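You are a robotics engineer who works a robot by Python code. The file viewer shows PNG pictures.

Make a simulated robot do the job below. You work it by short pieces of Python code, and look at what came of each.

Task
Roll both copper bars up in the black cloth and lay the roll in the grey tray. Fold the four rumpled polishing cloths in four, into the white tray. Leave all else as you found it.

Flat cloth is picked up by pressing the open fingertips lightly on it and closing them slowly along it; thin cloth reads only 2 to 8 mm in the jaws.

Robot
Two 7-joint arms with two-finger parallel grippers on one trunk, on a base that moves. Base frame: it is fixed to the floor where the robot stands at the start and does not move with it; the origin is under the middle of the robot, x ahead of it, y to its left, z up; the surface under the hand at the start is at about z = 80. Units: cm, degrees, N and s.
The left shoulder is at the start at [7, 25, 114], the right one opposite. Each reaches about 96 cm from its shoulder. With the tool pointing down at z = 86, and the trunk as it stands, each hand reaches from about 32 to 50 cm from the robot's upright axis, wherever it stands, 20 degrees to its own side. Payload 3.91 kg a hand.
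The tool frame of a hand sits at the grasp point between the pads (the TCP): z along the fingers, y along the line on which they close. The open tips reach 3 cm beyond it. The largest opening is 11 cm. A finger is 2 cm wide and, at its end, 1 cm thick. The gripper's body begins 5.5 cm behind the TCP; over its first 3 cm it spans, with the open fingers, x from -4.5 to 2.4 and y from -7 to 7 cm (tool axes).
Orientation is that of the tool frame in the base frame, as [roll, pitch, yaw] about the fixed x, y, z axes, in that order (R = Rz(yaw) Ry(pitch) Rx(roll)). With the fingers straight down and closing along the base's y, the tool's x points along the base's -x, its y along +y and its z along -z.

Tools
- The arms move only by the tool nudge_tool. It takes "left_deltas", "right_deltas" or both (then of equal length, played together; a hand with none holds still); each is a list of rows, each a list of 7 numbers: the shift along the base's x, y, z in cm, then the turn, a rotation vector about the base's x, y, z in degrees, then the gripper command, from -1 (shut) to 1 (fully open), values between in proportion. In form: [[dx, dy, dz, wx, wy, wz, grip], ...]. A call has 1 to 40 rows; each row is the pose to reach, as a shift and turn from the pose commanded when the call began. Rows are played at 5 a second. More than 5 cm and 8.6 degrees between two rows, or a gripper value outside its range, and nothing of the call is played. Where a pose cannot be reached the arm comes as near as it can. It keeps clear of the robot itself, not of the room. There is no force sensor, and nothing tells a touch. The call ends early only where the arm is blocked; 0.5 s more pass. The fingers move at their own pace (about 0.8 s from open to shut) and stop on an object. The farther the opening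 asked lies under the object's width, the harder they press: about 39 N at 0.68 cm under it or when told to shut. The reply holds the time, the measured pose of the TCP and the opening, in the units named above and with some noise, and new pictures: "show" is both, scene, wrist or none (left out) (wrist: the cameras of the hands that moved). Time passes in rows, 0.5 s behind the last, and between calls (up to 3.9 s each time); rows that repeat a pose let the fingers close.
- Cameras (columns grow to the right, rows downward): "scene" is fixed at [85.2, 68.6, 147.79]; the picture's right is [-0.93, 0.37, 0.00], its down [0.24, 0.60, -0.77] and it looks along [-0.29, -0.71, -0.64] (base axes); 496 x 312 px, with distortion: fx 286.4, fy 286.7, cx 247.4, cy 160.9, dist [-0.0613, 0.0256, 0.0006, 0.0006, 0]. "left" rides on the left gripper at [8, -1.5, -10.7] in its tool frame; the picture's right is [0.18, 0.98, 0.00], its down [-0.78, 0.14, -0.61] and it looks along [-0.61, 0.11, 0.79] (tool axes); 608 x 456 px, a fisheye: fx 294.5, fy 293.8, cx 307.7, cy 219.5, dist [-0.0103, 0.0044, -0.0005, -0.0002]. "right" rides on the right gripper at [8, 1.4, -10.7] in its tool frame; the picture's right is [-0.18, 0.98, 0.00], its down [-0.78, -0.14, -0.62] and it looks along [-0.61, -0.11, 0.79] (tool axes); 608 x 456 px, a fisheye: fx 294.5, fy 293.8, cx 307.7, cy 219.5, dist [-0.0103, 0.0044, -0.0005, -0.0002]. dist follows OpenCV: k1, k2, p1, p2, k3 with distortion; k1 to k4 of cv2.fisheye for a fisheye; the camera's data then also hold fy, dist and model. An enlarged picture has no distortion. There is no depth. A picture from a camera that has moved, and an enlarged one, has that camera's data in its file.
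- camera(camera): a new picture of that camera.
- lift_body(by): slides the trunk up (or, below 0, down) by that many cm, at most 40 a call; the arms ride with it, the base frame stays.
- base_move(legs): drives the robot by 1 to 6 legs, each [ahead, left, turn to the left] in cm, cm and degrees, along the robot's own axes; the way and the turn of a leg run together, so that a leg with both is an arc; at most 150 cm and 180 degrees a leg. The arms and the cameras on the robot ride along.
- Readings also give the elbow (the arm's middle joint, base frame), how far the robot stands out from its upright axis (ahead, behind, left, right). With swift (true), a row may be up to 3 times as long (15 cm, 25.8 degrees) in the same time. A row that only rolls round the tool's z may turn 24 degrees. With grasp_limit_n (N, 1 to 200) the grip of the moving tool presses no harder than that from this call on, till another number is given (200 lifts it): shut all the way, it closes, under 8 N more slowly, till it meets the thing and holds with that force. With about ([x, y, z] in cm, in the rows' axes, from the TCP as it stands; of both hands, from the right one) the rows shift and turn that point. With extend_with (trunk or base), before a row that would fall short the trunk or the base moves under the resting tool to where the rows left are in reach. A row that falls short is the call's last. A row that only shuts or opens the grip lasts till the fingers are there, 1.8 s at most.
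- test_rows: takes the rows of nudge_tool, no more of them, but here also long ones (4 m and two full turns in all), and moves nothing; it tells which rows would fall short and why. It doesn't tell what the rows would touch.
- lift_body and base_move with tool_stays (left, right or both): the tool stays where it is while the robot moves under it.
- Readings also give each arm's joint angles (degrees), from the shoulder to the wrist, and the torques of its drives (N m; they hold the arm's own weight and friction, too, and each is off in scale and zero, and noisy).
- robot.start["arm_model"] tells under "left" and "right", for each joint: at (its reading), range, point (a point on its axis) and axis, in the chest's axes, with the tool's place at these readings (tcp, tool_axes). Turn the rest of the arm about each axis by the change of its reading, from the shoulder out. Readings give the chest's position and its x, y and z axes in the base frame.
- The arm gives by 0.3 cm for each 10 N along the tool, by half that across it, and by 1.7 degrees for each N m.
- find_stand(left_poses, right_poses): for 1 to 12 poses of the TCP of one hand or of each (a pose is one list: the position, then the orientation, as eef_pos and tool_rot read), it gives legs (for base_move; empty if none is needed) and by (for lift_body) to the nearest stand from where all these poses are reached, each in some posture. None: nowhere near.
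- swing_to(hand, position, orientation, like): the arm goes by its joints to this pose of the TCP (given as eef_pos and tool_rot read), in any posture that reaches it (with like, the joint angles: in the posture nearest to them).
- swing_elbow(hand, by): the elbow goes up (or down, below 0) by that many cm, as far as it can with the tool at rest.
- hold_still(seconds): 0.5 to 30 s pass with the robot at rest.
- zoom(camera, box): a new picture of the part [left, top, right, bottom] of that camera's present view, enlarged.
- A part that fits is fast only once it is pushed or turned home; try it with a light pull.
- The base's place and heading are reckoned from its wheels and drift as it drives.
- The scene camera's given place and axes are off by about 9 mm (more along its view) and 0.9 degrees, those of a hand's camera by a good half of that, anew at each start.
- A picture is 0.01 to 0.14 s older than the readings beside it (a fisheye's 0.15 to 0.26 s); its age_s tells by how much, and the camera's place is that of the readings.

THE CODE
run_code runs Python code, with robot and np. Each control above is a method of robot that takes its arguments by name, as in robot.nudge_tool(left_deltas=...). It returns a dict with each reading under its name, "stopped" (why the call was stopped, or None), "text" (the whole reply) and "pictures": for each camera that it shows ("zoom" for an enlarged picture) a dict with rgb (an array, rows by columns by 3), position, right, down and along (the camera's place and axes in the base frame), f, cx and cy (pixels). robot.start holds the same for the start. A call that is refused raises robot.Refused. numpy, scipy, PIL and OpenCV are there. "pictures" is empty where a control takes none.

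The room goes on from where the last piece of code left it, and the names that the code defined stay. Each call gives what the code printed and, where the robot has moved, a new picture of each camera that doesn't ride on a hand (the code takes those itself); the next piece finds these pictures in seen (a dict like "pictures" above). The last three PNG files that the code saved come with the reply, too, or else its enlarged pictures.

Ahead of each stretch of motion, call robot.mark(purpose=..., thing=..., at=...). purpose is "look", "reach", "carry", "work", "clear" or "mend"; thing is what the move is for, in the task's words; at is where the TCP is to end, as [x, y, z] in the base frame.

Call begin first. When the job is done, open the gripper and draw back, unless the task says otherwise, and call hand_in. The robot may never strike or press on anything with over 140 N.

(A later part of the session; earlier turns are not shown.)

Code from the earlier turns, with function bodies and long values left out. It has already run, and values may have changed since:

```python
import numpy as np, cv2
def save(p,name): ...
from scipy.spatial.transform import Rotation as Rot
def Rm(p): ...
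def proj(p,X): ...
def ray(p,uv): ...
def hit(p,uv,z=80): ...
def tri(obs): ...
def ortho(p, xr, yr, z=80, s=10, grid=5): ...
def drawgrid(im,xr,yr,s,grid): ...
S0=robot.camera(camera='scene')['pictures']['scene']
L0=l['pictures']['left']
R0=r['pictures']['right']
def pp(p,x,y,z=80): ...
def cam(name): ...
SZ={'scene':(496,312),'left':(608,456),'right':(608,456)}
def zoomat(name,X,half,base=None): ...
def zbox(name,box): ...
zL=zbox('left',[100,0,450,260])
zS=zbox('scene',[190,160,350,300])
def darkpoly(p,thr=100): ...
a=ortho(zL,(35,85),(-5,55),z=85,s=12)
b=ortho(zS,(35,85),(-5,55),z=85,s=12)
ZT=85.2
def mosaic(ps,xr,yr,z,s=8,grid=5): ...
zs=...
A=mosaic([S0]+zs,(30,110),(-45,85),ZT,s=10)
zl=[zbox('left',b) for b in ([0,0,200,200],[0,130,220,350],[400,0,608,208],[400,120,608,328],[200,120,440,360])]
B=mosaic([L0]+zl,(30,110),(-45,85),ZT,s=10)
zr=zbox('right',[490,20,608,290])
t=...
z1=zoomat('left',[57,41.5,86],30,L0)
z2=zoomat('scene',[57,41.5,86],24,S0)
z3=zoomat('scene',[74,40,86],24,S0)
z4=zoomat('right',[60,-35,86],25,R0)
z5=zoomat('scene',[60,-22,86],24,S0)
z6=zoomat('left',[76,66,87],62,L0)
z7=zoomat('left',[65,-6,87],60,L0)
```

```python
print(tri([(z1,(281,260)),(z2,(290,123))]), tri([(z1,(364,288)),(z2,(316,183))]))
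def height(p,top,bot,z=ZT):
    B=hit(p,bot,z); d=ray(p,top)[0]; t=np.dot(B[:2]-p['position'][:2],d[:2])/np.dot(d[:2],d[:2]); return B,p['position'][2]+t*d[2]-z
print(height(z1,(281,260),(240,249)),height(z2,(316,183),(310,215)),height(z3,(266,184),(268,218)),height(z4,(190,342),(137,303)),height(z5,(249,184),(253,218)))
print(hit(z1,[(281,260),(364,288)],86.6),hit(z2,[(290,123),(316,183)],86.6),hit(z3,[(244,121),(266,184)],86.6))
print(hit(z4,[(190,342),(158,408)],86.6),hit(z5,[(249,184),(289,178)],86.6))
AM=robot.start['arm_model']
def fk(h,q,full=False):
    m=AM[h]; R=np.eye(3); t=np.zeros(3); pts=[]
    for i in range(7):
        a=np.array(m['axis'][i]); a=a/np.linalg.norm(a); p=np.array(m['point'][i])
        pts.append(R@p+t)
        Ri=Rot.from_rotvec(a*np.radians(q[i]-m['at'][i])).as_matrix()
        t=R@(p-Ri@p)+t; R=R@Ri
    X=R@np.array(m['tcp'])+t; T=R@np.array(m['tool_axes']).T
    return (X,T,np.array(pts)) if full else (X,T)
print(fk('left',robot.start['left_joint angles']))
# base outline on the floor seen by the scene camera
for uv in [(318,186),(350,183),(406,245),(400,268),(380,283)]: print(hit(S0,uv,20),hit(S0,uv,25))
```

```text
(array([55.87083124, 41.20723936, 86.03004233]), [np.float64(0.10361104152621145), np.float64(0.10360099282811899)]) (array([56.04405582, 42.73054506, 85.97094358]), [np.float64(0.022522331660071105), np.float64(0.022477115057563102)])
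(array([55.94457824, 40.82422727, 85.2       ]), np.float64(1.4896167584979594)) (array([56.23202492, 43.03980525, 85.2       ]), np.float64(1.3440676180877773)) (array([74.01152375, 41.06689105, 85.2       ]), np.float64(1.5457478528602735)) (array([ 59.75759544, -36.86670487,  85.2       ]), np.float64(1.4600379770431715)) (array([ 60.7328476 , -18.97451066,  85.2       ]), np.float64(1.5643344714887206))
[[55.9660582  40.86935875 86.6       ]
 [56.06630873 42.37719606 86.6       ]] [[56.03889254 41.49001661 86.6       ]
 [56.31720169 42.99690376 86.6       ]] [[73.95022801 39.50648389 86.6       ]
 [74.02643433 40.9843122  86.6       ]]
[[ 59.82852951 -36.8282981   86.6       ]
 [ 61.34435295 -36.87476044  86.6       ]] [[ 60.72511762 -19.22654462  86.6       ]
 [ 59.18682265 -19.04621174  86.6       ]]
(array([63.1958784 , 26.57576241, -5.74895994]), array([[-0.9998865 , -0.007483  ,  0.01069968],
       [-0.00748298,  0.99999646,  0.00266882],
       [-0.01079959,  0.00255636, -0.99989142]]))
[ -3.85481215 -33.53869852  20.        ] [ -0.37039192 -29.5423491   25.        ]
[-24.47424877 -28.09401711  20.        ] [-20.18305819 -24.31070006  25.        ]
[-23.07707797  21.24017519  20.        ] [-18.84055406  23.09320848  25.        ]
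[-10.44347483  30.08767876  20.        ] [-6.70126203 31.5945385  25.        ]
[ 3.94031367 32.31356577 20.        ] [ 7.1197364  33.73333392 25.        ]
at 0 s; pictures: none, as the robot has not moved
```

```python
from scipy.interpolate import PchipInterpolator
from scipy.optimize import least_squares
RD=Rot.from_matrix(np.diag([-1.,1,-1]))
def ori(yaw=0,tilt=0,tdir=0):
    """fingers down, turned by yaw about z; then leaned by tilt so that the fingers point toward azimuth tdir"""
    a=np.radians(tdir); ax=np.array([np.sin(a),-np.cos(a),0])
    return Rot.from_rotvec(ax*np.radians(tilt))*Rot.from_euler('z',yaw,degrees=True)*RD
def rpy(R): return R.as_euler('xyz',degrees=True)
def pose_of(r,h): return np.array(r[h+'_eef_pos'],float),Rot.from_euler('xyz',r[h+'_tool_rot'],degrees=True)
c=robot.camera(camera='left'); print(c.keys()); print(c['text'])
def P(x,y,z,R): return [x,y,z]+list(rpy(R))
Lp=[P(65,41,88,ori(-5)),P(66,20,88,ori(-95)),P(89.5,36,89,ori(-95)),P(72,66,88,ori(0)),P(47,30,88,ori(-95)),P(62,33,118,ori(-95))]
Rp=[P(60,-28,88,ori(85)),P(66,20,88,ori(85)),P(91,0,90,ori(0)),P(73,-24,88,ori(0)),P(46,14,88,ori(85)),P(62,7,118,ori(85))]
print(robot.find_stand(left_poses=Lp,right_poses=Rp)['text'])
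def ik(h,X,R,base=(12,18,124),elb=None,q0=None):
    Xc=np.array(X)-np.array([base[0]+0.47,base[1],base[2]])
    lo,hi=np.array(AM[h]['range']).T
    q0=np.array(q0 if q0 is not None else AM[h]['at'],float); q0=np.clip(q0,lo+1e-3,hi-1e-3)
    def f(q):
        x,T,pts=fk(h,q,True)
        e=[*(x-Xc),*(Rot.from_matrix(T)*R.inv()).as_rotvec()*30,*(0.002*(q-q0))]
        return e
    s=least_squares(f,q0,bounds=(lo,hi)); x,T,pts=fk(h,s.x,True)
    return np.round(s.x),round(float(np.linalg.norm(s.fun[:6])),2),np.round(pts[3]+np.array([base[0]+0.47,base[1],base[2]]))
for p in Lp: print('L',np.round(p),ik('left',p[:3],Rot.from_euler('xyz',p[3:],degrees=True)))
for p in Rp: print('R',np.round(p),ik('right',p[:3],Rot.from_euler('xyz',p[3:],degrees=True)))
```

```text
dict_keys(['stopped', 'text', 'taken', 'pictures'])
taken
legs: [[22.5, 22.5, 0.0]]
by: 10.0
L [ 65.  41.  88. 180.   0. 175.] (array([ 56.,  47., -72., 107.,  66., -89.,  52.]), 0.0, array([ 43.,  71., 108.]))
L [ 66.  20.  88. 180.   0.  85.] (array([ 66.,  20., -86.,  95.,  68., -88., -21.]), 0.0, array([ 54.,  55., 109.]))
L [ 90.  36.  89. 180.   0.  85.] (array([ 72.,  16., -77.,  45.,  73., -84., -66.]), 0.0, array([ 56.,  52., 113.]))
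L [ 72.  66.  88. 180.   0. 180.] (array([ 57.,  61., -68.,  83.,  76., -81.,  21.]), 0.0, array([ 37.,  77., 113.]))
L [ 47.  30.  88. 180.   0.  85.] (array([ 60.,  40., -92., 132.,  59., -90.,  -3.]), 0.0, array([ 47.,  67., 108.]))
L [ 62.  33. 118. 180.   0.  85.] (array([  83.,   36.,  -61.,  113.,   95., -115.,  -18.]), 0.0, array([ 52.,  65., 121.]))
R [  60.  -28.   88. -180.    0.  -95.] (array([ 111.,   -3.,  144.,  107., -103.,  -36., -172.]), 0.01, array([ 57.,  -6., 137.]))
R [  66.   20.   88. -180.    0.  -95.] (array([  72.,  -23.,  147.,    2., -149.,  -90.,  -63.]), 18.12, array([ 54.,   8., 111.]))
R [ 91.   0.  90. 180.   0. 180.] (array([  85.,  -23.,  111.,   39., -106.,  -72.,  -14.]), 0.0, array([ 56.,   7., 120.]))
R [ 73. -24.  88. 180.   0. 180.] (array([ 83., -23., 106.,  86., -85., -71., -65.]), 0.0, array([ 56.,   7., 119.]))
R [  46.   14.   88. -180.    0.  -95.] (array([ 107.,  -23.,  147.,  124.,  -86.,  -63., -172.]), 26.16, array([ 55.,   8., 134.]))
R [  62.    7.  118. -180.    0.  -95.] (array([ 143.,  -23.,  147.,   99., -130.,  -79., -126.]), 17.82, array([ 43.,   8., 153.]))
at 0 s; pictures: scene
```

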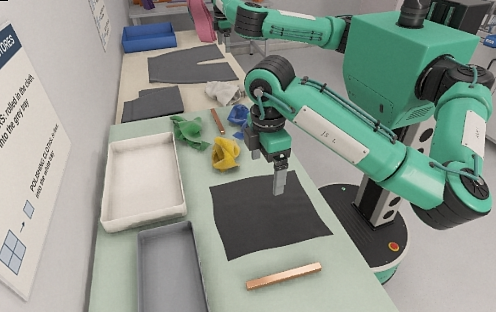

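```python
qL=[60,35,-70,100,70,-90,0]
for p in Rp: print('R',np.round(p),ik('right',p[:3],Rot.from_euler('xyz',p[3:],degrees=True),q0=qL))
qs=np.array(robot.start['right_joint angles'])
for base,goal in (((12,18,124),(58,-31,104)),((0,0,124),(46,-49,114))):
    qg,e,el=ik('right',goal,ori(85),base=base,q0=[70,45,-65,100,80,-100,-40]); print(qg,e,el)
    for t in np.linspace(0,1,11):
        x,T,pts=fk('right',qs+(qg-qs)*t,True); o=np.array([base[0]+.47,base[1],base[2]])
        print(round(t,1),'tcp',np.round(x+o),'z',np.round(T[:,2],2),'elb',np.round(pts[3]+o),'wr',np.round(pts[5]+o))
```

```text
R [  60.  -28.   88. -180.    0.  -95.] (array([ 52.,  75., -73., 107.,  76., -75., -53.]), 0.0, array([ 29., -45., 117.]))
R [  66.   20.   88. -180.    0.  -95.] (array([ 63.,  14., -81.,  91.,  64., -92., -11.]), 0.0, array([ 54., -15., 106.]))
R [ 91.   0.  90. 180.   0. 180.] (array([ 71.,  12., -69.,  39.,  65., -86.,  24.]), 0.0, array([ 57., -14., 112.]))
R [ 73. -24.  88. 180.   0. 180.] (array([ 54.,  55., -64.,  86.,  71., -85.,  27.]), 0.0, array([ 39., -39., 111.]))
R [  46.   14.   88. -180.    0.  -95.] (array([ 53.,  26., -86., 127.,  56., -99.,  12.]), 0.0, array([ 49., -23., 102.]))
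R [  62.    7.  118. -180.    0.  -95.] (array([  84.,   30.,  -62.,  111.,   94., -115.,   -5.]), 0.0, array([ 54., -26., 121.]))
[ 66.  85. -66. 113.  88. -91. -57.] 0.0 [ 24. -47. 123.]
0.0 tcp [ 58. -47. 114.] z [ 0.01  0.01 -1.  ] elb [ 58. -10. 133.] wr [ 57. -47. 133.]
0.1 tcp [ 53. -56. 122.] z [ 0.22 -0.3  -0.93] elb [ 58. -16. 130.] wr [ 49. -51. 140.]
0.2 tcp [ 49. -62. 133.] z [ 0.33 -0.62 -0.72] elb [ 56. -21. 128.] wr [ 43. -50. 147.]
0.3 tcp [ 47. -63. 146.] z [ 0.38 -0.83 -0.4 ] elb [ 54. -26. 126.] wr [ 39. -47. 153.]
0.4 tcp [ 48. -58. 156.] z [ 0.47 -0.88 -0.08] elb [ 51. -31. 125.] wr [ 39. -41. 158.]
0.5 tcp [ 54. -51. 162.] z [ 0.62 -0.78  0.11] elb [ 48. -35. 123.] wr [ 42. -36. 160.]
0.6 tcp [ 62. -42. 160.] z [ 0.79 -0.6   0.09] elb [ 44. -38. 122.] wr [ 47. -31. 158.]
0.7 tcp [ 70. -36. 150.] z [ 0.89 -0.43 -0.16] elb [ 39. -41. 121.] wr [ 53. -28. 153.]
0.8 tcp [ 73. -32. 135.] z [ 0.79 -0.3  -0.53] elb [ 35. -44. 121.] wr [ 58. -27. 145.]
0.9 tcp [ 69. -32. 118.] z [ 0.47 -0.17 -0.87] elb [ 30. -46. 122.] wr [ 60. -28. 134.]
1.0 tcp [ 58. -31. 104.] z [ 0. -0. -1.] elb [ 24. -47. 123.] wr [ 58. -31. 123.]
[  74.   83.  -58.  112.   94. -105.  -56.] 0.0 [ 14. -64. 123.]
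0.0 tcp [ 46. -65. 114.] z [ 0.01  0.01 -1.  ] elb [ 46. -28. 133.] wr [ 45. -65. 133.]
0.1 tcp [ 42. -74. 122.] z [ 0.26 -0.26 -0.93] elb [ 45. -34. 131.] wr [ 37. -69. 140.]
0.2 tcp [ 38. -79. 133.] z [ 0.4  -0.56 -0.73] elb [ 44. -39. 129.] wr [ 30. -69. 147.]
0.3 tcp [ 35. -80. 145.] z [ 0.48 -0.76 -0.44] elb [ 42. -44. 128.] wr [ 26. -66. 153.]
0.4 tcp [ 36. -76. 155.] z [ 0.56 -0.82 -0.15] elb [ 40. -48. 126.] wr [ 25. -61. 158.]
0.5 tcp [ 40. -69. 161.] z [ 0.68 -0.73  0.03] elb [ 36. -52. 125.] wr [ 27. -56. 161.]
0.6 tcp [ 46. -61. 161.] z [ 0.82 -0.57  0.01] elb [ 33. -56. 124.] wr [ 31. -51. 161.]
0.7 tcp [ 53. -55. 154.] z [ 0.89 -0.41 -0.21] elb [ 28. -59. 123.] wr [ 36. -47. 158.]
0.8 tcp [ 56. -51. 141.] z [ 0.78 -0.28 -0.55] elb [ 24. -61. 123.] wr [ 41. -46. 152.]
0.9 tcp [ 54. -50. 127.] z [ 0.47 -0.16 -0.87] elb [ 19. -63. 123.] wr [ 45. -46. 143.]
1.0 tcp [ 46. -49. 115.] z [ 0.02  0.   -1.  ] elb [ 14. -64. 123.] wr [ 46. -49. 134.]
at 0 s; pictures: none, as the robot has not moved
```

```python
t=robot.test_rows(right_deltas=[[2,19,-10,0,0,85,0],[2,19,-25,0,0,85,0],[2,19,-12,0,0,85,0],[8,67,-12,0,0,85,0],[8,67,-25,0,0,85,0]]); print(t['text'])
t=robot.test_rows(right_deltas=[[2,19,-10,0,0,-95,0],[2,19,-25,0,0,-95,0],[2,19,-12,0,0,-95,0],[8,67,-12,0,0,-95,0],[8,67,-25,0,0,-95,0]]); print(t['text'])
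# swivel sweep for the present tool pose, at several trunk heights (tool at rest in the room)
def swivel(h,X,R,base,q0,sgn,n=60):
    lo,hi=np.array(AM[h]['range']).T; q=np.array(q0,float); Xc=np.array(X)-np.array([base[0]+0.47,base[1],base[2]]); out=[]
    for q3 in np.arange(q0[2],-70,-10):
        def f(q):
            x,T=fk(h,q); return [*(x-Xc),*(Rot.from_matrix(T)*R.inv()).as_rotvec()*30,0.3*(q[2]-q3)]
        s=least_squares(f,q); q=s.x; out.append((np.round(q),np.round(fk(h,q,True)[2][3]+[base[0],base[1],base[2]]),bool(np.all(q>=lo)&np.all(q<=hi))))
    return out
for zb in (124,140):
    q0,_,_=ik('right',(58,-47,104),ori(0),base=(12,18,zb))
    print(zb)
    for o in swivel('right',(58,-47,104),ori(0),(12,18,zb),q0,1): print(o)
```

```text
right hand would fall short: row 4, 5 (row 4: the arm would meet the robot's body; short by 38.7 cm and 0.0 degrees; another posture of the arm reaches the last pose; with extend_with the robot looks for a place from which the rows are in reach)
right hand would fall short: row 4, 5 (row 4: the arm would meet the robot's body; short by 41.1 cm and 0.0 degrees; another posture of the arm reaches the last pose; with extend_with the robot looks for a place from which the rows are in reach)
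124
(array([ 94.,   2.,  96.,  93., -94., -84., -94.]), array([ 58., -10., 127.]), True)
(array([ 84.,   2.,  86.,  93., -85., -94., -94.]), array([ 58., -10., 120.]), True)
(array([  74.,    3.,   76.,   93.,  -75., -105.,  -92.]), array([ 57., -11., 114.]), True)
(array([  64.,    7.,   66.,   93.,  -63., -116.,  -88.]), array([ 55., -13., 108.]), False)
(array([  54.,   12.,   56.,   93.,  -48., -126.,  -80.]), array([ 51., -17., 102.]), False)
(array([  44.,   20.,   46.,   93.,  -28., -134.,  -66.]), array([ 45., -22.,  99.]), False)
(array([  34.,   30.,   36.,   93.,    0., -138.,  -45.]), array([ 39., -28.,  97.]), False)
(array([  24.,   44.,   26.,   93.,   32., -133.,  -22.]), array([ 32., -35.,  99.]), False)
(array([  14.,   60.,   16.,   93.,   58., -120.,   -6.]), array([ 25., -42., 106.]), False)
(array([   4.,   79.,    6.,   93.,   79., -101.,    2.]), array([ 21., -46., 117.]), True)
(array([ -5.,  97.,  -4.,  93.,  97., -81.,   3.]), array([ 21., -47., 129.]), True)
(array([-16., 116., -14.,  93., 117., -61.,  -4.]), array([ 25., -43., 140.]), True)
(array([-26., 133., -24.,  93., 144., -46., -19.]), array([ 32., -37., 147.]), True)
(array([-36., 147., -34.,  93., 176., -40., -43.]), array([ 39., -30., 150.]), False)
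(array([-46., 158., -44.,  93., 207., -43., -66.]), array([ 46., -23., 149.]), False)
(array([-56., 167., -54.,  93., 229., -52., -80.]), array([ 51., -18., 145.]), False)
(array([-66., 173., -64.,  93., 244., -62., -88.]), array([ 55., -14., 140.]), False)
140
(array([ 82.,   4., 107.,  87., -82., -73., -94.]), array([ 58., -12., 134.]), True)
(array([ 73.,   2.,  97.,  87., -73., -83., -91.]), array([ 57., -10., 128.]), True)
(array([ 63.,   2.,  87.,  87., -63., -92., -88.]), array([ 54., -10., 122.]), True)
(array([  54.,    3.,   77.,   87.,  -53., -101.,  -83.]), array([ 51., -11., 117.]), True)
(array([  45.,    6.,   67.,   87.,  -41., -108.,  -75.]), array([ 47., -13., 113.]), True)
(array([  36.,   11.,   57.,   87.,  -27., -114.,  -66.]), array([ 43., -16., 109.]), True)
(array([  28.,   17.,   47.,   87.,  -11., -118.,  -54.]), array([ 37., -20., 107.]), False)
(array([  19.,   26.,   37.,   87.,    8., -118.,  -40.]), array([ 32., -25., 107.]), False)
(array([  12.,   36.,   27.,   87.,   28., -114.,  -25.]), array([ 27., -31., 109.]), True)
(array([   5.,   48.,   17.,   87.,   45., -106.,  -14.]), array([ 23., -37., 114.]), True)
(array([  1.,  60.,   7.,  87.,  59., -96.,  -6.]), array([ 21., -42., 120.]), True)
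(array([  0.,  69.,  -3.,  87.,  69., -87.,  -1.]), array([ 21., -44., 126.]), True)
(array([  3.,  75., -13.,  87.,  76., -80.,   1.]), array([ 21., -46., 130.]), True)
(array([  9.,  79., -23.,  87.,  80., -76.,   2.]), array([ 22., -46., 132.]), True)
(array([ 16.,  82., -33.,  87.,  82., -73.,   2.]), array([ 22., -46., 134.]), True)
(array([ 24.,  83., -43.,  87.,  84., -71.,   2.]), array([ 22., -47., 135.]), True)
(array([ 33.,  84., -53.,  87.,  85., -70.,   3.]), array([ 23., -47., 136.]), True)
(array([ 42.,  84., -63.,  87.,  86., -69.,   3.]), array([ 23., -47., 136.]), True)
at 0 s; pictures: scene
```

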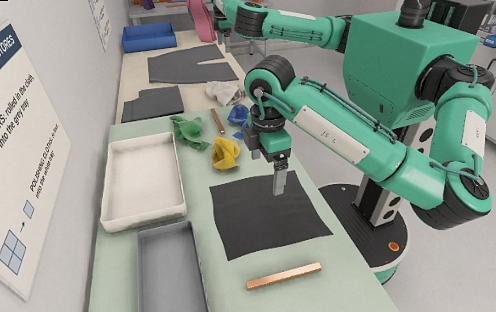

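```python
VIEWS=[('left',L0),('left',zL),('right',R0),('right',zr)]
robot.mark(purpose='reach',thing='copper bars',at=[58,-31,104])
r1=robot.lift_body(by=10); print(r1['text'])
L1=cam('left'); R1=cam('right'); zL1=zbox('left',[130,0,430,260])
r2=robot.base_move(legs=[[12,18,0]]); print(r2['text'])
L2=cam('left'); R2=cam('right'); zL2=zbox('left',[60,0,400,260])
try:
    r3=robot.swing_to(hand='right',position=[58,-31,104],orientation=list(rpy(ori(85))),like=[66,85,-66,113,88,-91,-57]); print(r3['text'])
except robot.Refused as e: print('refused',e)
R3=cam('right')
save(np.hstack([L2['rgb'],R3['rgb']]),'a.png')
```

```text
time: 1.9
left_eef_pos: [64.18, 26.54, 117.48]
left_tool_rot: [179.8, 0.0, -179.6]
left_gripper_width: 11.0
left_joint angles: [83.8, 39.8, -60.7, 88.3, 83.6, -115.0, 46.2]
left_joint torques: [22.85, 0.13, 10.71, 0.97, 0.07, -0.11, 0.19]
left_elbow: [38.78, 49.31, 121.29]
right_eef_pos: [46.07, -64.99, 113.7]
right_tool_rot: [179.5, 0.1, 179.9]
right_gripper_width: 11.0
right_joint angles: [102.1, 1.6, 88.6, 92.2, -101.8, -91.1, -93.9]
right_joint torques: [22.29, 0.01, -9.0, -2.37, -0.22, -0.08, 0.47]
right_elbow: [46.0, -28.08, 132.18]
trunk travel left (down, up): [-67.5, 26.5]
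robot x, y, heading: [-0.04, 0.17, -0.1]
stands out: [70.0, 29.0, 58.0, 72.0]
chest position: [0.57, -0.02, 123.78]
chest axes: [[1.0, 0.0, -0.0046], [0.0, 1.0, 0.0002], [0.0046, -0.0002, 1.0]]
time: 4.1
left_eef_pos: [76.09, 43.86, 117.54]
left_tool_rot: [179.8, 0.0, -179.7]
left_gripper_width: 11.0
left_joint angles: [83.8, 39.8, -60.7, 88.4, 83.7, -115.1, 46.2]
left_joint torques: [22.83, 0.54, 10.07, 0.59, 0.0, -0.03, 0.12]
left_elbow: [50.82, 66.68, 121.41]
right_eef_pos: [57.79, -47.59, 113.75]
right_tool_rot: [179.5, 0.1, 179.8]
right_gripper_width: 11.0
right_joint angles: [102.1, 1.6, 88.6, 92.2, -101.8, -91.1, -93.9]
right_joint torques: [21.98, 0.3, -8.74, -1.96, -0.27, -0.08, 0.51]
right_elbow: [57.88, -10.7, 132.19]
trunk travel left (down, up): [-67.3, 26.7]
robot x, y, heading: [11.9, 17.57, -0.2]
stands out: [70.0, 29.0, 58.0, 72.0]
chest position: [12.44, 17.47, 123.74]
chest axes: [[1.0, -0.0022, -0.0043], [0.0022, 1.0, 0.0003], [0.0043, -0.0003, 1.0]]
time: 10.9
left_eef_pos: [76.08, 43.77, 117.6]
left_tool_rot: [179.8, 0.0, -179.7]
left_gripper_width: 11.0
left_joint angles: [83.9, 39.7, -60.8, 88.1, 83.6, -115.0, 46.1]
left_joint torques: [22.78, 0.91, 10.23, 0.84, -0.1, -0.03, 0.09]
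left_elbow: [50.8, 66.61, 121.4]
right_eef_pos: [58.06, -31.02, 104.04]
right_tool_rot: [-179.9, -0.2, -94.8]
right_gripper_width: 11.0
right_joint angles: [64.4, 84.2, -63.5, 114.2, 87.8, -91.9, -56.0]
right_joint torques: [10.41, 11.22, 10.27, -0.18, -0.06, -0.24, 0.6]
right_elbow: [24.39, -47.21, 122.1]
trunk travel left (down, up): [-67.3, 26.7]
robot x, y, heading: [11.89, 17.56, -0.2]
stands out: [70.0, 29.0, 58.0, 72.0]
chest position: [12.32, 17.38, 123.73]
chest axes: [[1.0, -0.0024, -0.0034], [0.0024, 1.0, 0.0008], [0.0034, -0.0008, 1.0]]
at 11 s; pictures: scene, a.png
```

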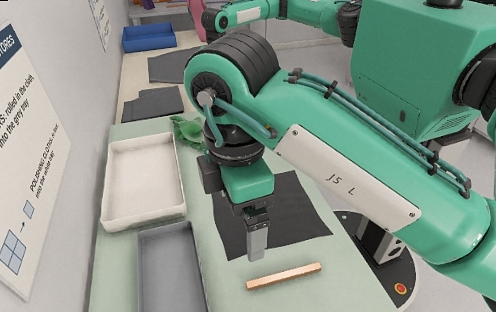

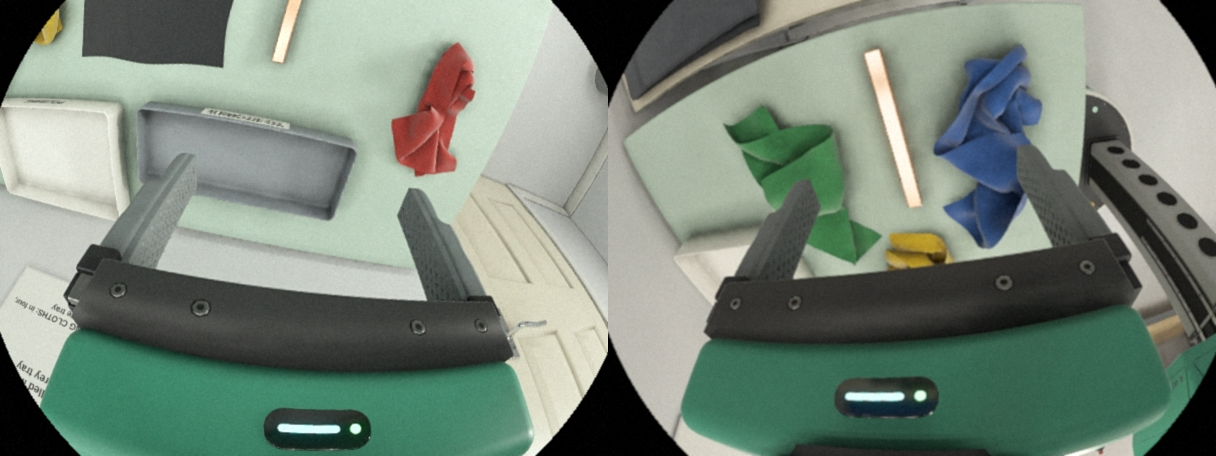

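```python
ST=r3
def tool2w(st,h,v):
    X,R=pose_of(st,h); return X+R.apply(v)
ims=[]; FT={}
for h,base in (('left',L2),('right',R3)):
    base=cam(h); row=[]
    for sy in (-1,1):
        z=zoomat(h,tool2w(ST,h,[0,sy*5.7,2]),35,base); FT[h,sy]=z; im=z['rgb'].copy()
        for sx in (-1,1):
            for yy in (5.5,6.5):
                u=proj(z,tool2w(ST,h,[sx,sy*yy,3])); cv2.circle(im,tuple(int(round(a)) for a in u),3,(255,0,0) if yy==5.5 else (0,0,255),-1)
            u=proj(z,tool2w(ST,h,[sx,sy*5.5,0])); cv2.circle(im,tuple(int(round(a)) for a in u),3,(255,255,0),-1)
        row.append(im)
    ims.append(np.hstack(row))
save(np.vstack(ims),'a.png')
zr3=zbox('right',[90,20,440,280])
save(np.hstack([ortho(zr3,(38,85),(-45,0),ZT,s=14),ortho(zr3,(38,85),(-45,0),ZT+1.5,s=14)]),'b.png')
zl2=zbox('left',[100,60,400,260])
save(ortho(zl2,(60,110),(0,80),ZT,s=14),'c.png')
```

```text
at 11 s; pictures: a.png, b.png, c.png
```

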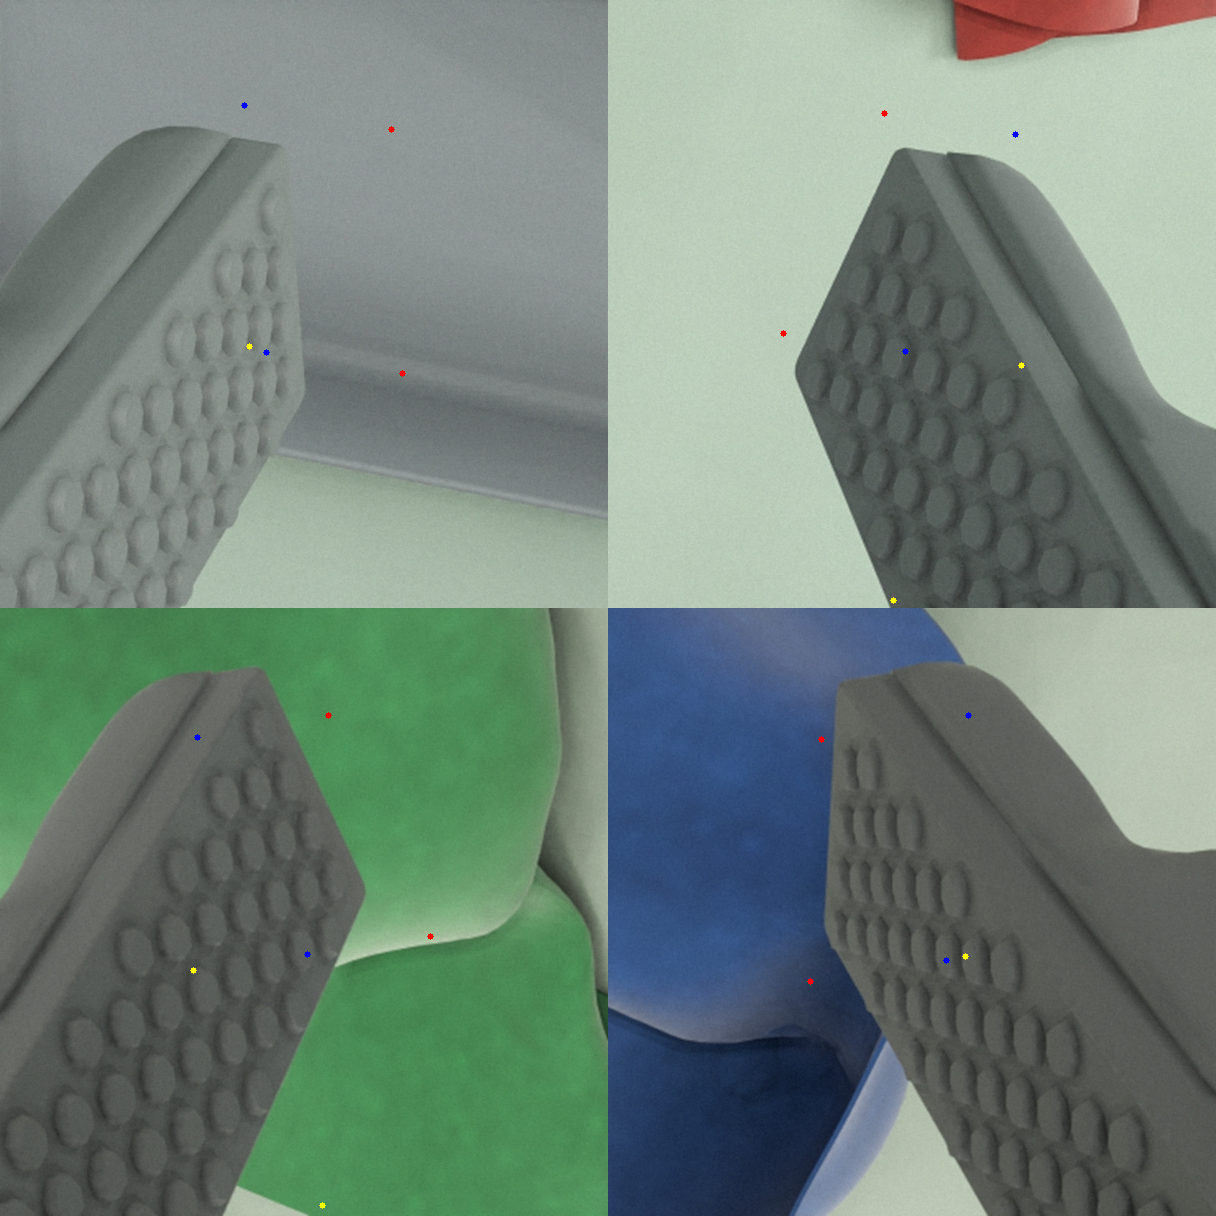

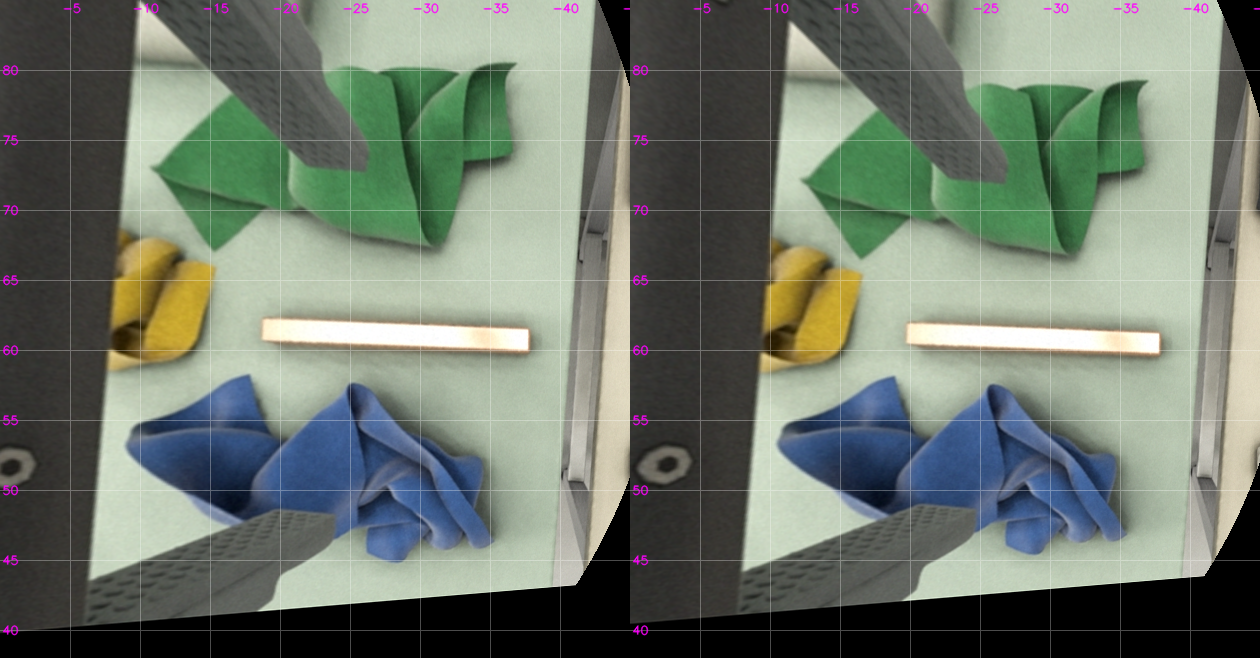

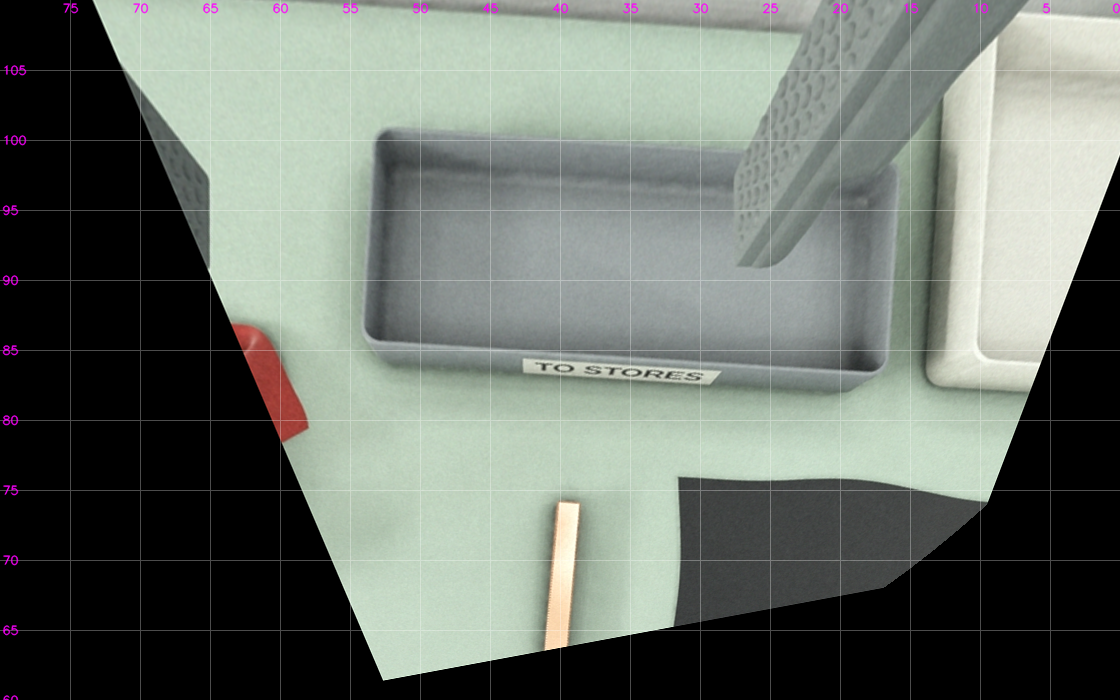

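```python
from scipy.interpolate import CubicHermiteSpline
FOBS=[] # fingertip corner sightings: (hand, picture, tool pose, opening, sy, sx, uv)
def addF(h,z,st,sy,sx,uv): FOBS.append((h,{k:v for k,v in z.items() if k!='rgb'},st[h+'_gripper_width'],sy,sx,uv))
for h,sy,sx,uv in [('left',-1,1,(283,143)),('left',-1,-1,(305,398)),('left',1,1,(290,147)),('left',1,-1,(186,372)),('right',-1,1,(262,59)),('right',-1,-1,(367,284)),('right',1,1,(230,72)),('right',1,-1,(216,317))]:
    addF(h,FT[h,sy],ST,sy,sx,uv)
def Rof(s): return Rot.from_rotvec(np.radians([s[5],-s[4],0]))*Rot.from_euler('z',s[3],degrees=True)*RD
def state_of(st,h,yaw_near=0):
    X,R=pose_of(st,h); zt=R.apply([0,0,1]); ang=np.degrees(np.arccos(-zt[2])); n=np.hypot(*zt[:2])+1e-9
    tx,ty=ang*zt[0]/n,ang*zt[1]/n
    Rz=Rot.from_rotvec(np.radians([ty,-tx,0])).inv()*R*RD.inv(); yaw=np.degrees(Rz.as_rotvec()[2])
    yaw+=360*np.round((yaw_near-yaw)/360)
    return np.array([*X,yaw,tx,ty,st[h+'_gripper_width']])
CMD={h:state_of(ST,h) for h in ('left','right')}
CMD['right']=np.array([58,-31,104,85,0,0,11.])
def W(h,prev,**k):
    s=prev.copy()
    for i,n in enumerate(['x','y','z','yaw','tx','ty','w']):
        if n in k: s[i]=k[n]
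        if 'd'+n in k: s[i]+=k['d'+n]
    if 'p' in k: s[:len(k['p'])]=k['p']
    if 'tip' in k: s[:3]=np.array(k['tip'],float)-Rof(s).apply([0,0,3])
    return s
def plan(L=None,R=None,v=3.6,wv=6.5,gv=2.5,minrows=2):
    hs={}
    for h,wp in (('left',L),('right',R)):
        if wp:
            S=[CMD[h].copy()]
            for k in wp: S.append(W(h,S[-1],**{a:b for a,b in k.items() if a not in('v','n')}))
            hs[h]=(np.array(S),wp)
    n=max(len(S) for S,_ in hs.values())
    for h in hs:
        S,wp=hs[h]; assert len(S)==n,'unequal waypoint counts'
    dur=np.zeros(n-1)
    for S,wp in hs.values():
        for i in range(n-1):
            d=np.linalg.norm(S[i+1,:3]-S[i,:3])/wp[i].get('v',v); a=np.degrees((Rof(S[i+1])*Rof(S[i]).inv()).magnitude())
            a=max(a,abs(S[i+1,3]-S[i,3]))/wv
            dur[i]=max(dur[i],d,a,abs(S[i+1,6]-S[i,6])/gv,wp[i].get('n',0),0.5)
    dur[0]+=0.6; dur[-1]+=0.6
    T=np.r_[0,np.cumsum(dur)]; N=max(minrows,int(np.ceil(T[-1])))
    while True:
        out={}; ok=True
        for h,(S,wp) in hs.items():
            D=PchipInterpolator(T,S).derivative()(T); D[0]*=0.5; D[-1]*=0.3
            Q=CubicHermiteSpline(T,S,D)(np.linspace(0,T[-1],N+1)); out[h]=Q
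            if np.linalg.norm(np.diff(Q[:,:3],axis=0),axis=1).max()>4.85: ok=False
            if max(np.degrees((Rof(Q[i+1])*Rof(Q[i]).inv()).magnitude()) for i in range(N))>8.4: ok=False
        if ok: return out
        N+=1
def torows(Q,s0):
    R0_=Rof(s0); return [[*map(float,q[:3]-s0[:3]),*map(float,np.degrees((Rof(q)*R0_.inv()).as_rotvec())),float(np.clip(q[6]/5.5-1,-1,1))] for q in Q]
def brief(st):
    for h in ('left','right'):
        s=state_of(st,h,CMD[h][3]); print(h[0].upper(),'at',np.round(s,2).tolist(),'err',np.round((s-CMD[h])[:6],2).tolist(),'q',np.round(st[h+'_joint angles']).astype(int).tolist(),'elb',np.round(st[h+'_elbow']).astype(int).tolist())
    print('t',st['time'],'stopped',st['stopped'],'chest z',st['chest position'][2])
def play(out,test=True,quiet=False,**kw):
    global ST
    N=len(next(iter(out.values())))-1; i=0
    if test:
        idx=np.unique(np.linspace(1,N,min(N,40)).round().astype(int))
        t=robot.test_rows(**{h+'_deltas':torows(Q[idx],CMD[h]) for h,Q in out.items()})
        if 'every row is in reach' not in t['text']: print('TEST:',t['text']); raise RuntimeError('not in reach')
    while i<N:
        j=min(N,i+40)
        ST=robot.nudge_tool(**{h+'_deltas':torows(Q[i+1:j+1],CMD[h]) for h,Q in out.items()},**kw)
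        for h,Q in out.items(): CMD[h]=Q[j].copy()
        i=j
        bad=ST['stopped'] or 'short' in ST['text']
        if bad: print(ST['text']); brief(ST); raise RuntimeError('stopped')
    if not quiet: print('rows',N); brief(ST)
    return ST
def go(L=None,R=None,v=3.6,wv=6.5,gv=2.5,minrows=2,**kw): return play(plan(L,R,v,wv,gv,minrows),**kw)
def mark(purpose,thing,at): robot.mark(purpose=purpose,thing=thing,at=[round(float(a),1) for a in at])
print(CMD)
mark('reach','copper bars',[65,40.6,96])
go(L=[dict(p=[65,40.6,96],yaw=-5.3,tx=0,ty=0,w=4.5)],R=[dict(p=[60.8,-28.6,96],yaw=87.6,w=4.5)])
L4=cam('left'); R4=cam('right'); save(np.hstack([L4['rgb'],R4['rgb']]),'a.png')
def fingerzooms(st,half=35):
    ims=[]
    for h in ('left','right'):
        base=cam(h); row=[]; w=st[h+'_gripper_width']/2
        for sy in (-1,1):
            z=zoomat(h,tool2w(st,h,[0,sy*(w+.2),2]),half,base); FT[h,sy]=z; row.append(z['rgb'])
        ims.append(np.hstack(row))
    return np.vstack(ims)
save(fingerzooms(ST),'b.png'); ST4=ST
zL4=zbox('left',[60,0,420,300]); zR4=zbox('right',[130,0,430,280]); save(np.hstack([zL4['rgb'],zR4['rgb']]),'c.png')
```

```text
{'left': array([ 7.60800000e+01,  4.37700000e+01,  1.17600000e+02,  3.00000000e-01,
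       -1.04719247e-03,  1.99997201e-01,  1.10000000e+01]), 'right': array([ 58., -31., 104.,  85.,   0.,   0.,  11.])}
rows 9
L at [64.92, 40.75, 96.08, -5.2, -0.02, -0.2, 4.48] err [-0.08, 0.15, 0.08, 0.1, -0.02, -0.2] q [73, 51, -82, 112, 78, -89, 55] elb [45, 72, 116]
R at [60.88, -28.57, 95.99, 87.8, 0.1, -0.1, 4.48] err [0.08, 0.03, -0.01, 0.2, 0.1, -0.1] q [59, 77, -67, 110, 81, -85, -56] elb [28, -46, 119]
t 13.7 stopped None chest z 123.73
at 14 s; pictures: scene, a.png, b.png, c.png
```

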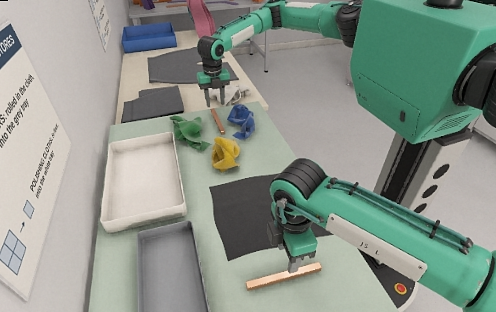

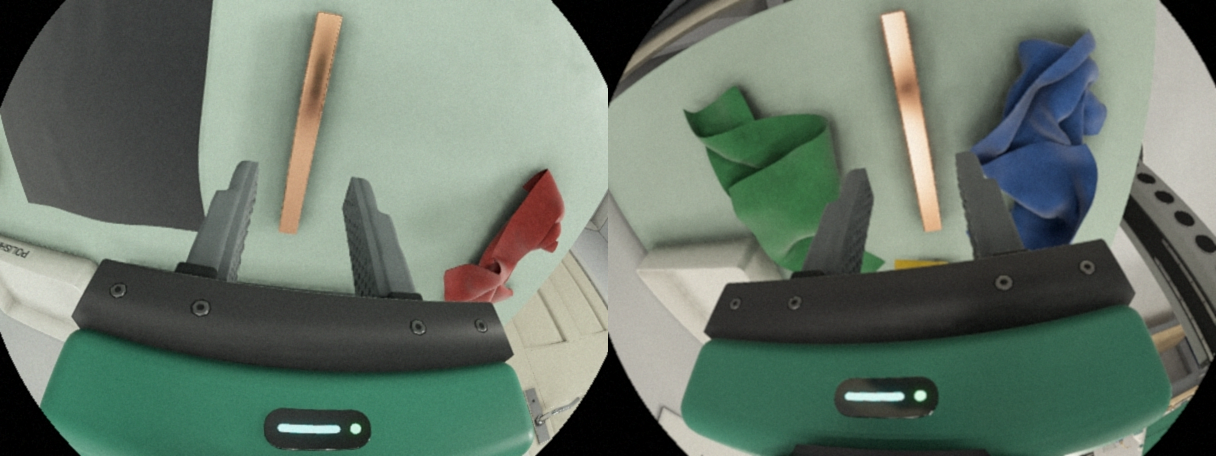

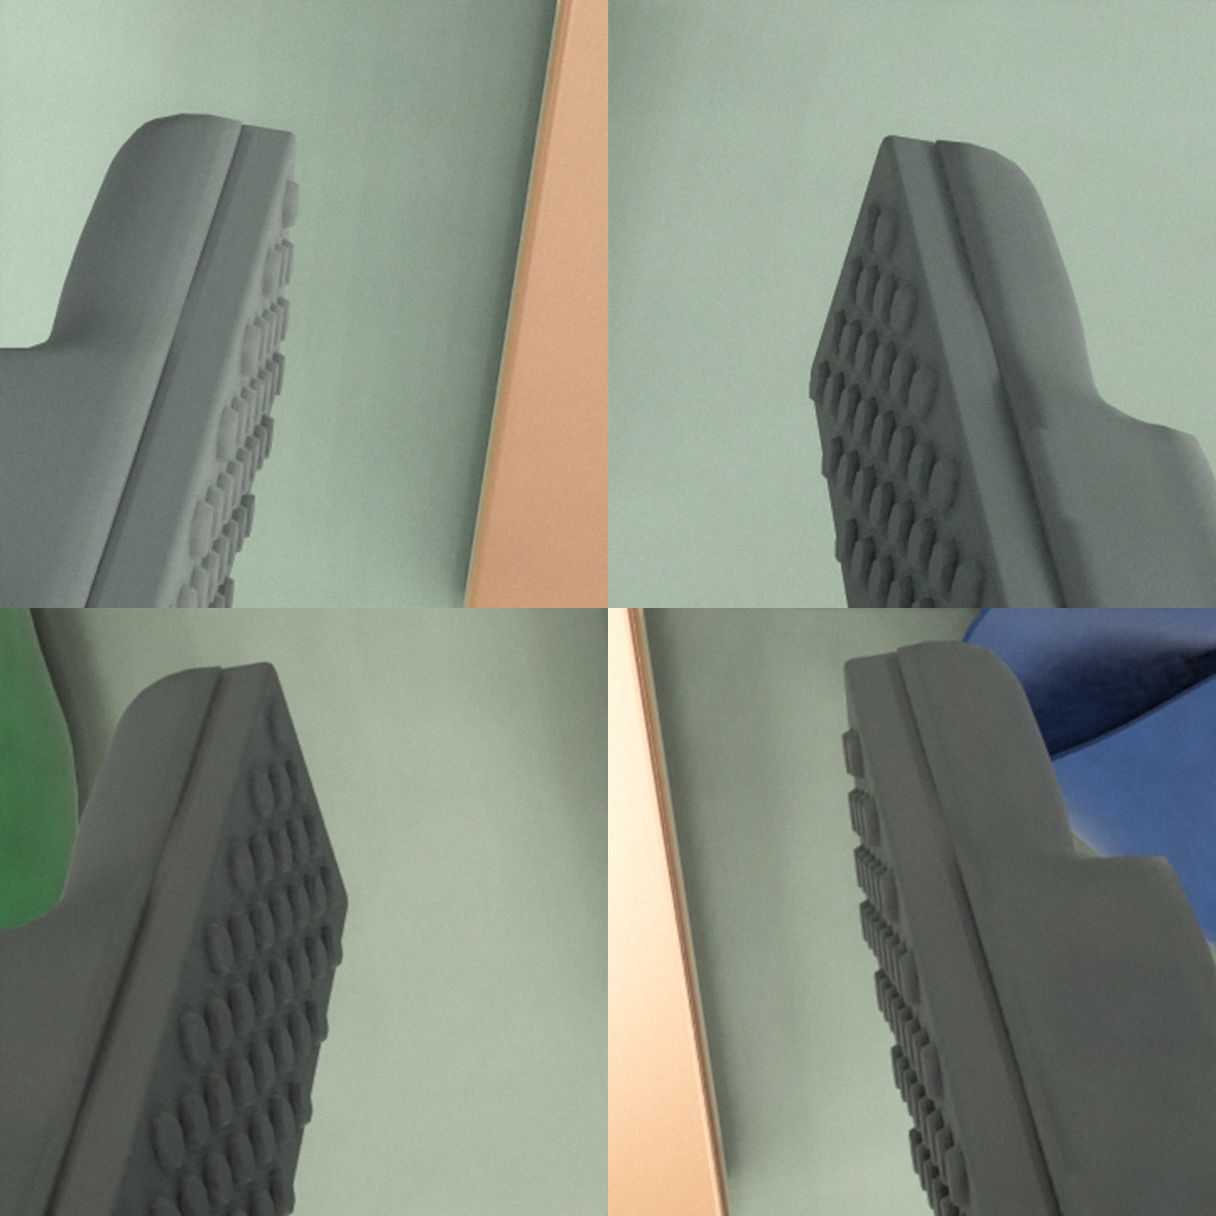

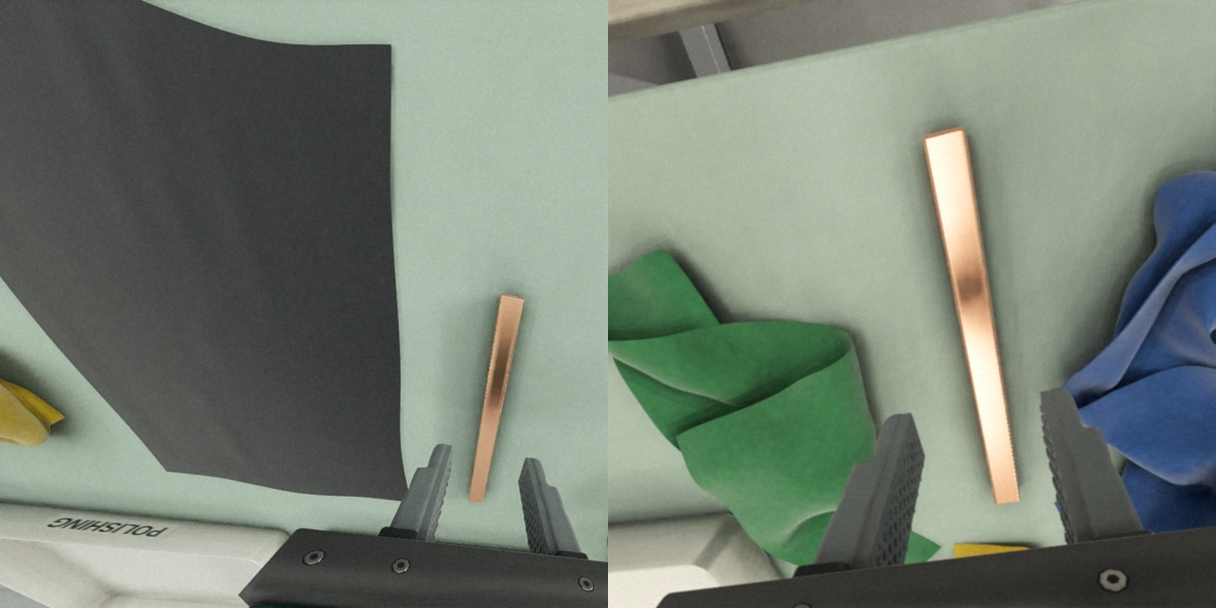

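```python
for h,sy,sx,uv in [('left',-1,1,(295,132)),('left',1,1,(277,135)),('left',1,-1,(201,380)),('right',-1,1,(274,54)),('right',-1,-1,(348,294)),('right',1,1,(236,52))]:
    addF(h,FT[h,sy],ST4,sy,sx,uv)
def autocorner(p,xy,dirv,z=ZT,r=2.2,s=30):
    xr=(xy[0]-r,xy[0]+r); yr=(xy[1]-r,xy[1]+r); im=ortho(p,xr,yr,z,s,grid=0).astype(float)
    if (im.sum(2)<10).mean()>0.02: return None,im
    g=im.mean(2); thr=(np.percentile(g,5)+np.percentile(g,80))/2; m=g<thr
    rr,cc=np.nonzero(m); X=xr[1]-rr/s; Y=yr[1]-cc/s; i=np.argmax(X*dirv[0]+Y*dirv[1])
    cv2.circle(im,(int(cc[i]),int(rr[i])),3,(255,0,0),1)
    return proj(p,[X[i],Y[i],z]),im
BC={'A':((75.8,32.1),(1,1)),'B':((73.5,5.9),(1,-1)),'C':((44.8,8.8),(-1,-1)),'D':((47.4,35),(-1,1))}
zS4=zbox('scene',[190,160,350,300])
zLa=zoomat('left',[73.5,5.9,85],50,L4); zLb=zoomat('left',[56,41,86],50,L4); zLc=zoomat('left',[74,40,86],30,L4)
PICS={'zL':('left',zL,0),'z7':('left',z7,0),'zL1':('left',zL1,0),'zL2':('left',zL2,1),'zl2':('left',zl2,1),'zL4':('left',zL4,1),'zLa':('left',zLa,1),'zS':('scene',zS,0)}
OBS=[]; rows=[]
for n,(h,p,b) in PICS.items():
    row=[]
    for k,(xy,d) in BC.items():
        uv,im=autocorner(p,xy,d); row.append(im[:130,:130])
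        if uv is not None and not (n in('zL4',) and k=='A'): OBS.append((k,n,uv)); print(n,k,np.round(hit(p,uv,ZT)[:2],2))
    rows.append(np.vstack(row))
save(np.hstack(rows).clip(0,255).astype(np.uint8),'a.png')
# bar ends, top face at z=86.6
def crop(p,xy,z,r=2.0,s=50): return ortho(p,(xy[0]-r,xy[0]+r),(xy[1]-r,xy[1]+r),z,s,grid=1)[:200,:200]
zRb=zoomat('right',[60.5,-37,86],40,R4); zRc=zoomat('right',[61,-20,86],30,R4); zSb=zoomat('scene',[60,-28,86],30)
r_=[np.hstack([crop(p,(56,41.5),86.6) for p in (zL,z1,zL1,zLb,z2)]),np.hstack([crop(p,(74,40),86.6) for p in (zL,zl2,zL1,zLc,z3)]),
    np.hstack([crop(p,(60,-37.5),86.6) for p in (zr,z4,zr3,zRb,zSb)]),np.hstack([crop(p,(61,-19.5),86.6) for p in (zr,z7,zr3,zRc,zSb)])]
save(np.vstack(r_),'b.png')
```

```text
zL A [76.13 32.03]
zL B [74.1   5.64]
zL1 A [76.13 32.  ]
zL1 B [74.17  5.67]
zL1 D [47.7  34.56]
zL2 A [75.87 31.4 ]
zl2 A [75.93 31.6 ]
zS A [75.8  32.39]
zS B [73.04  6.3 ]
zS C [45.71  6.63]
zS D [47.6  35.53]
at 14 s; pictures: a.png, b.png
```

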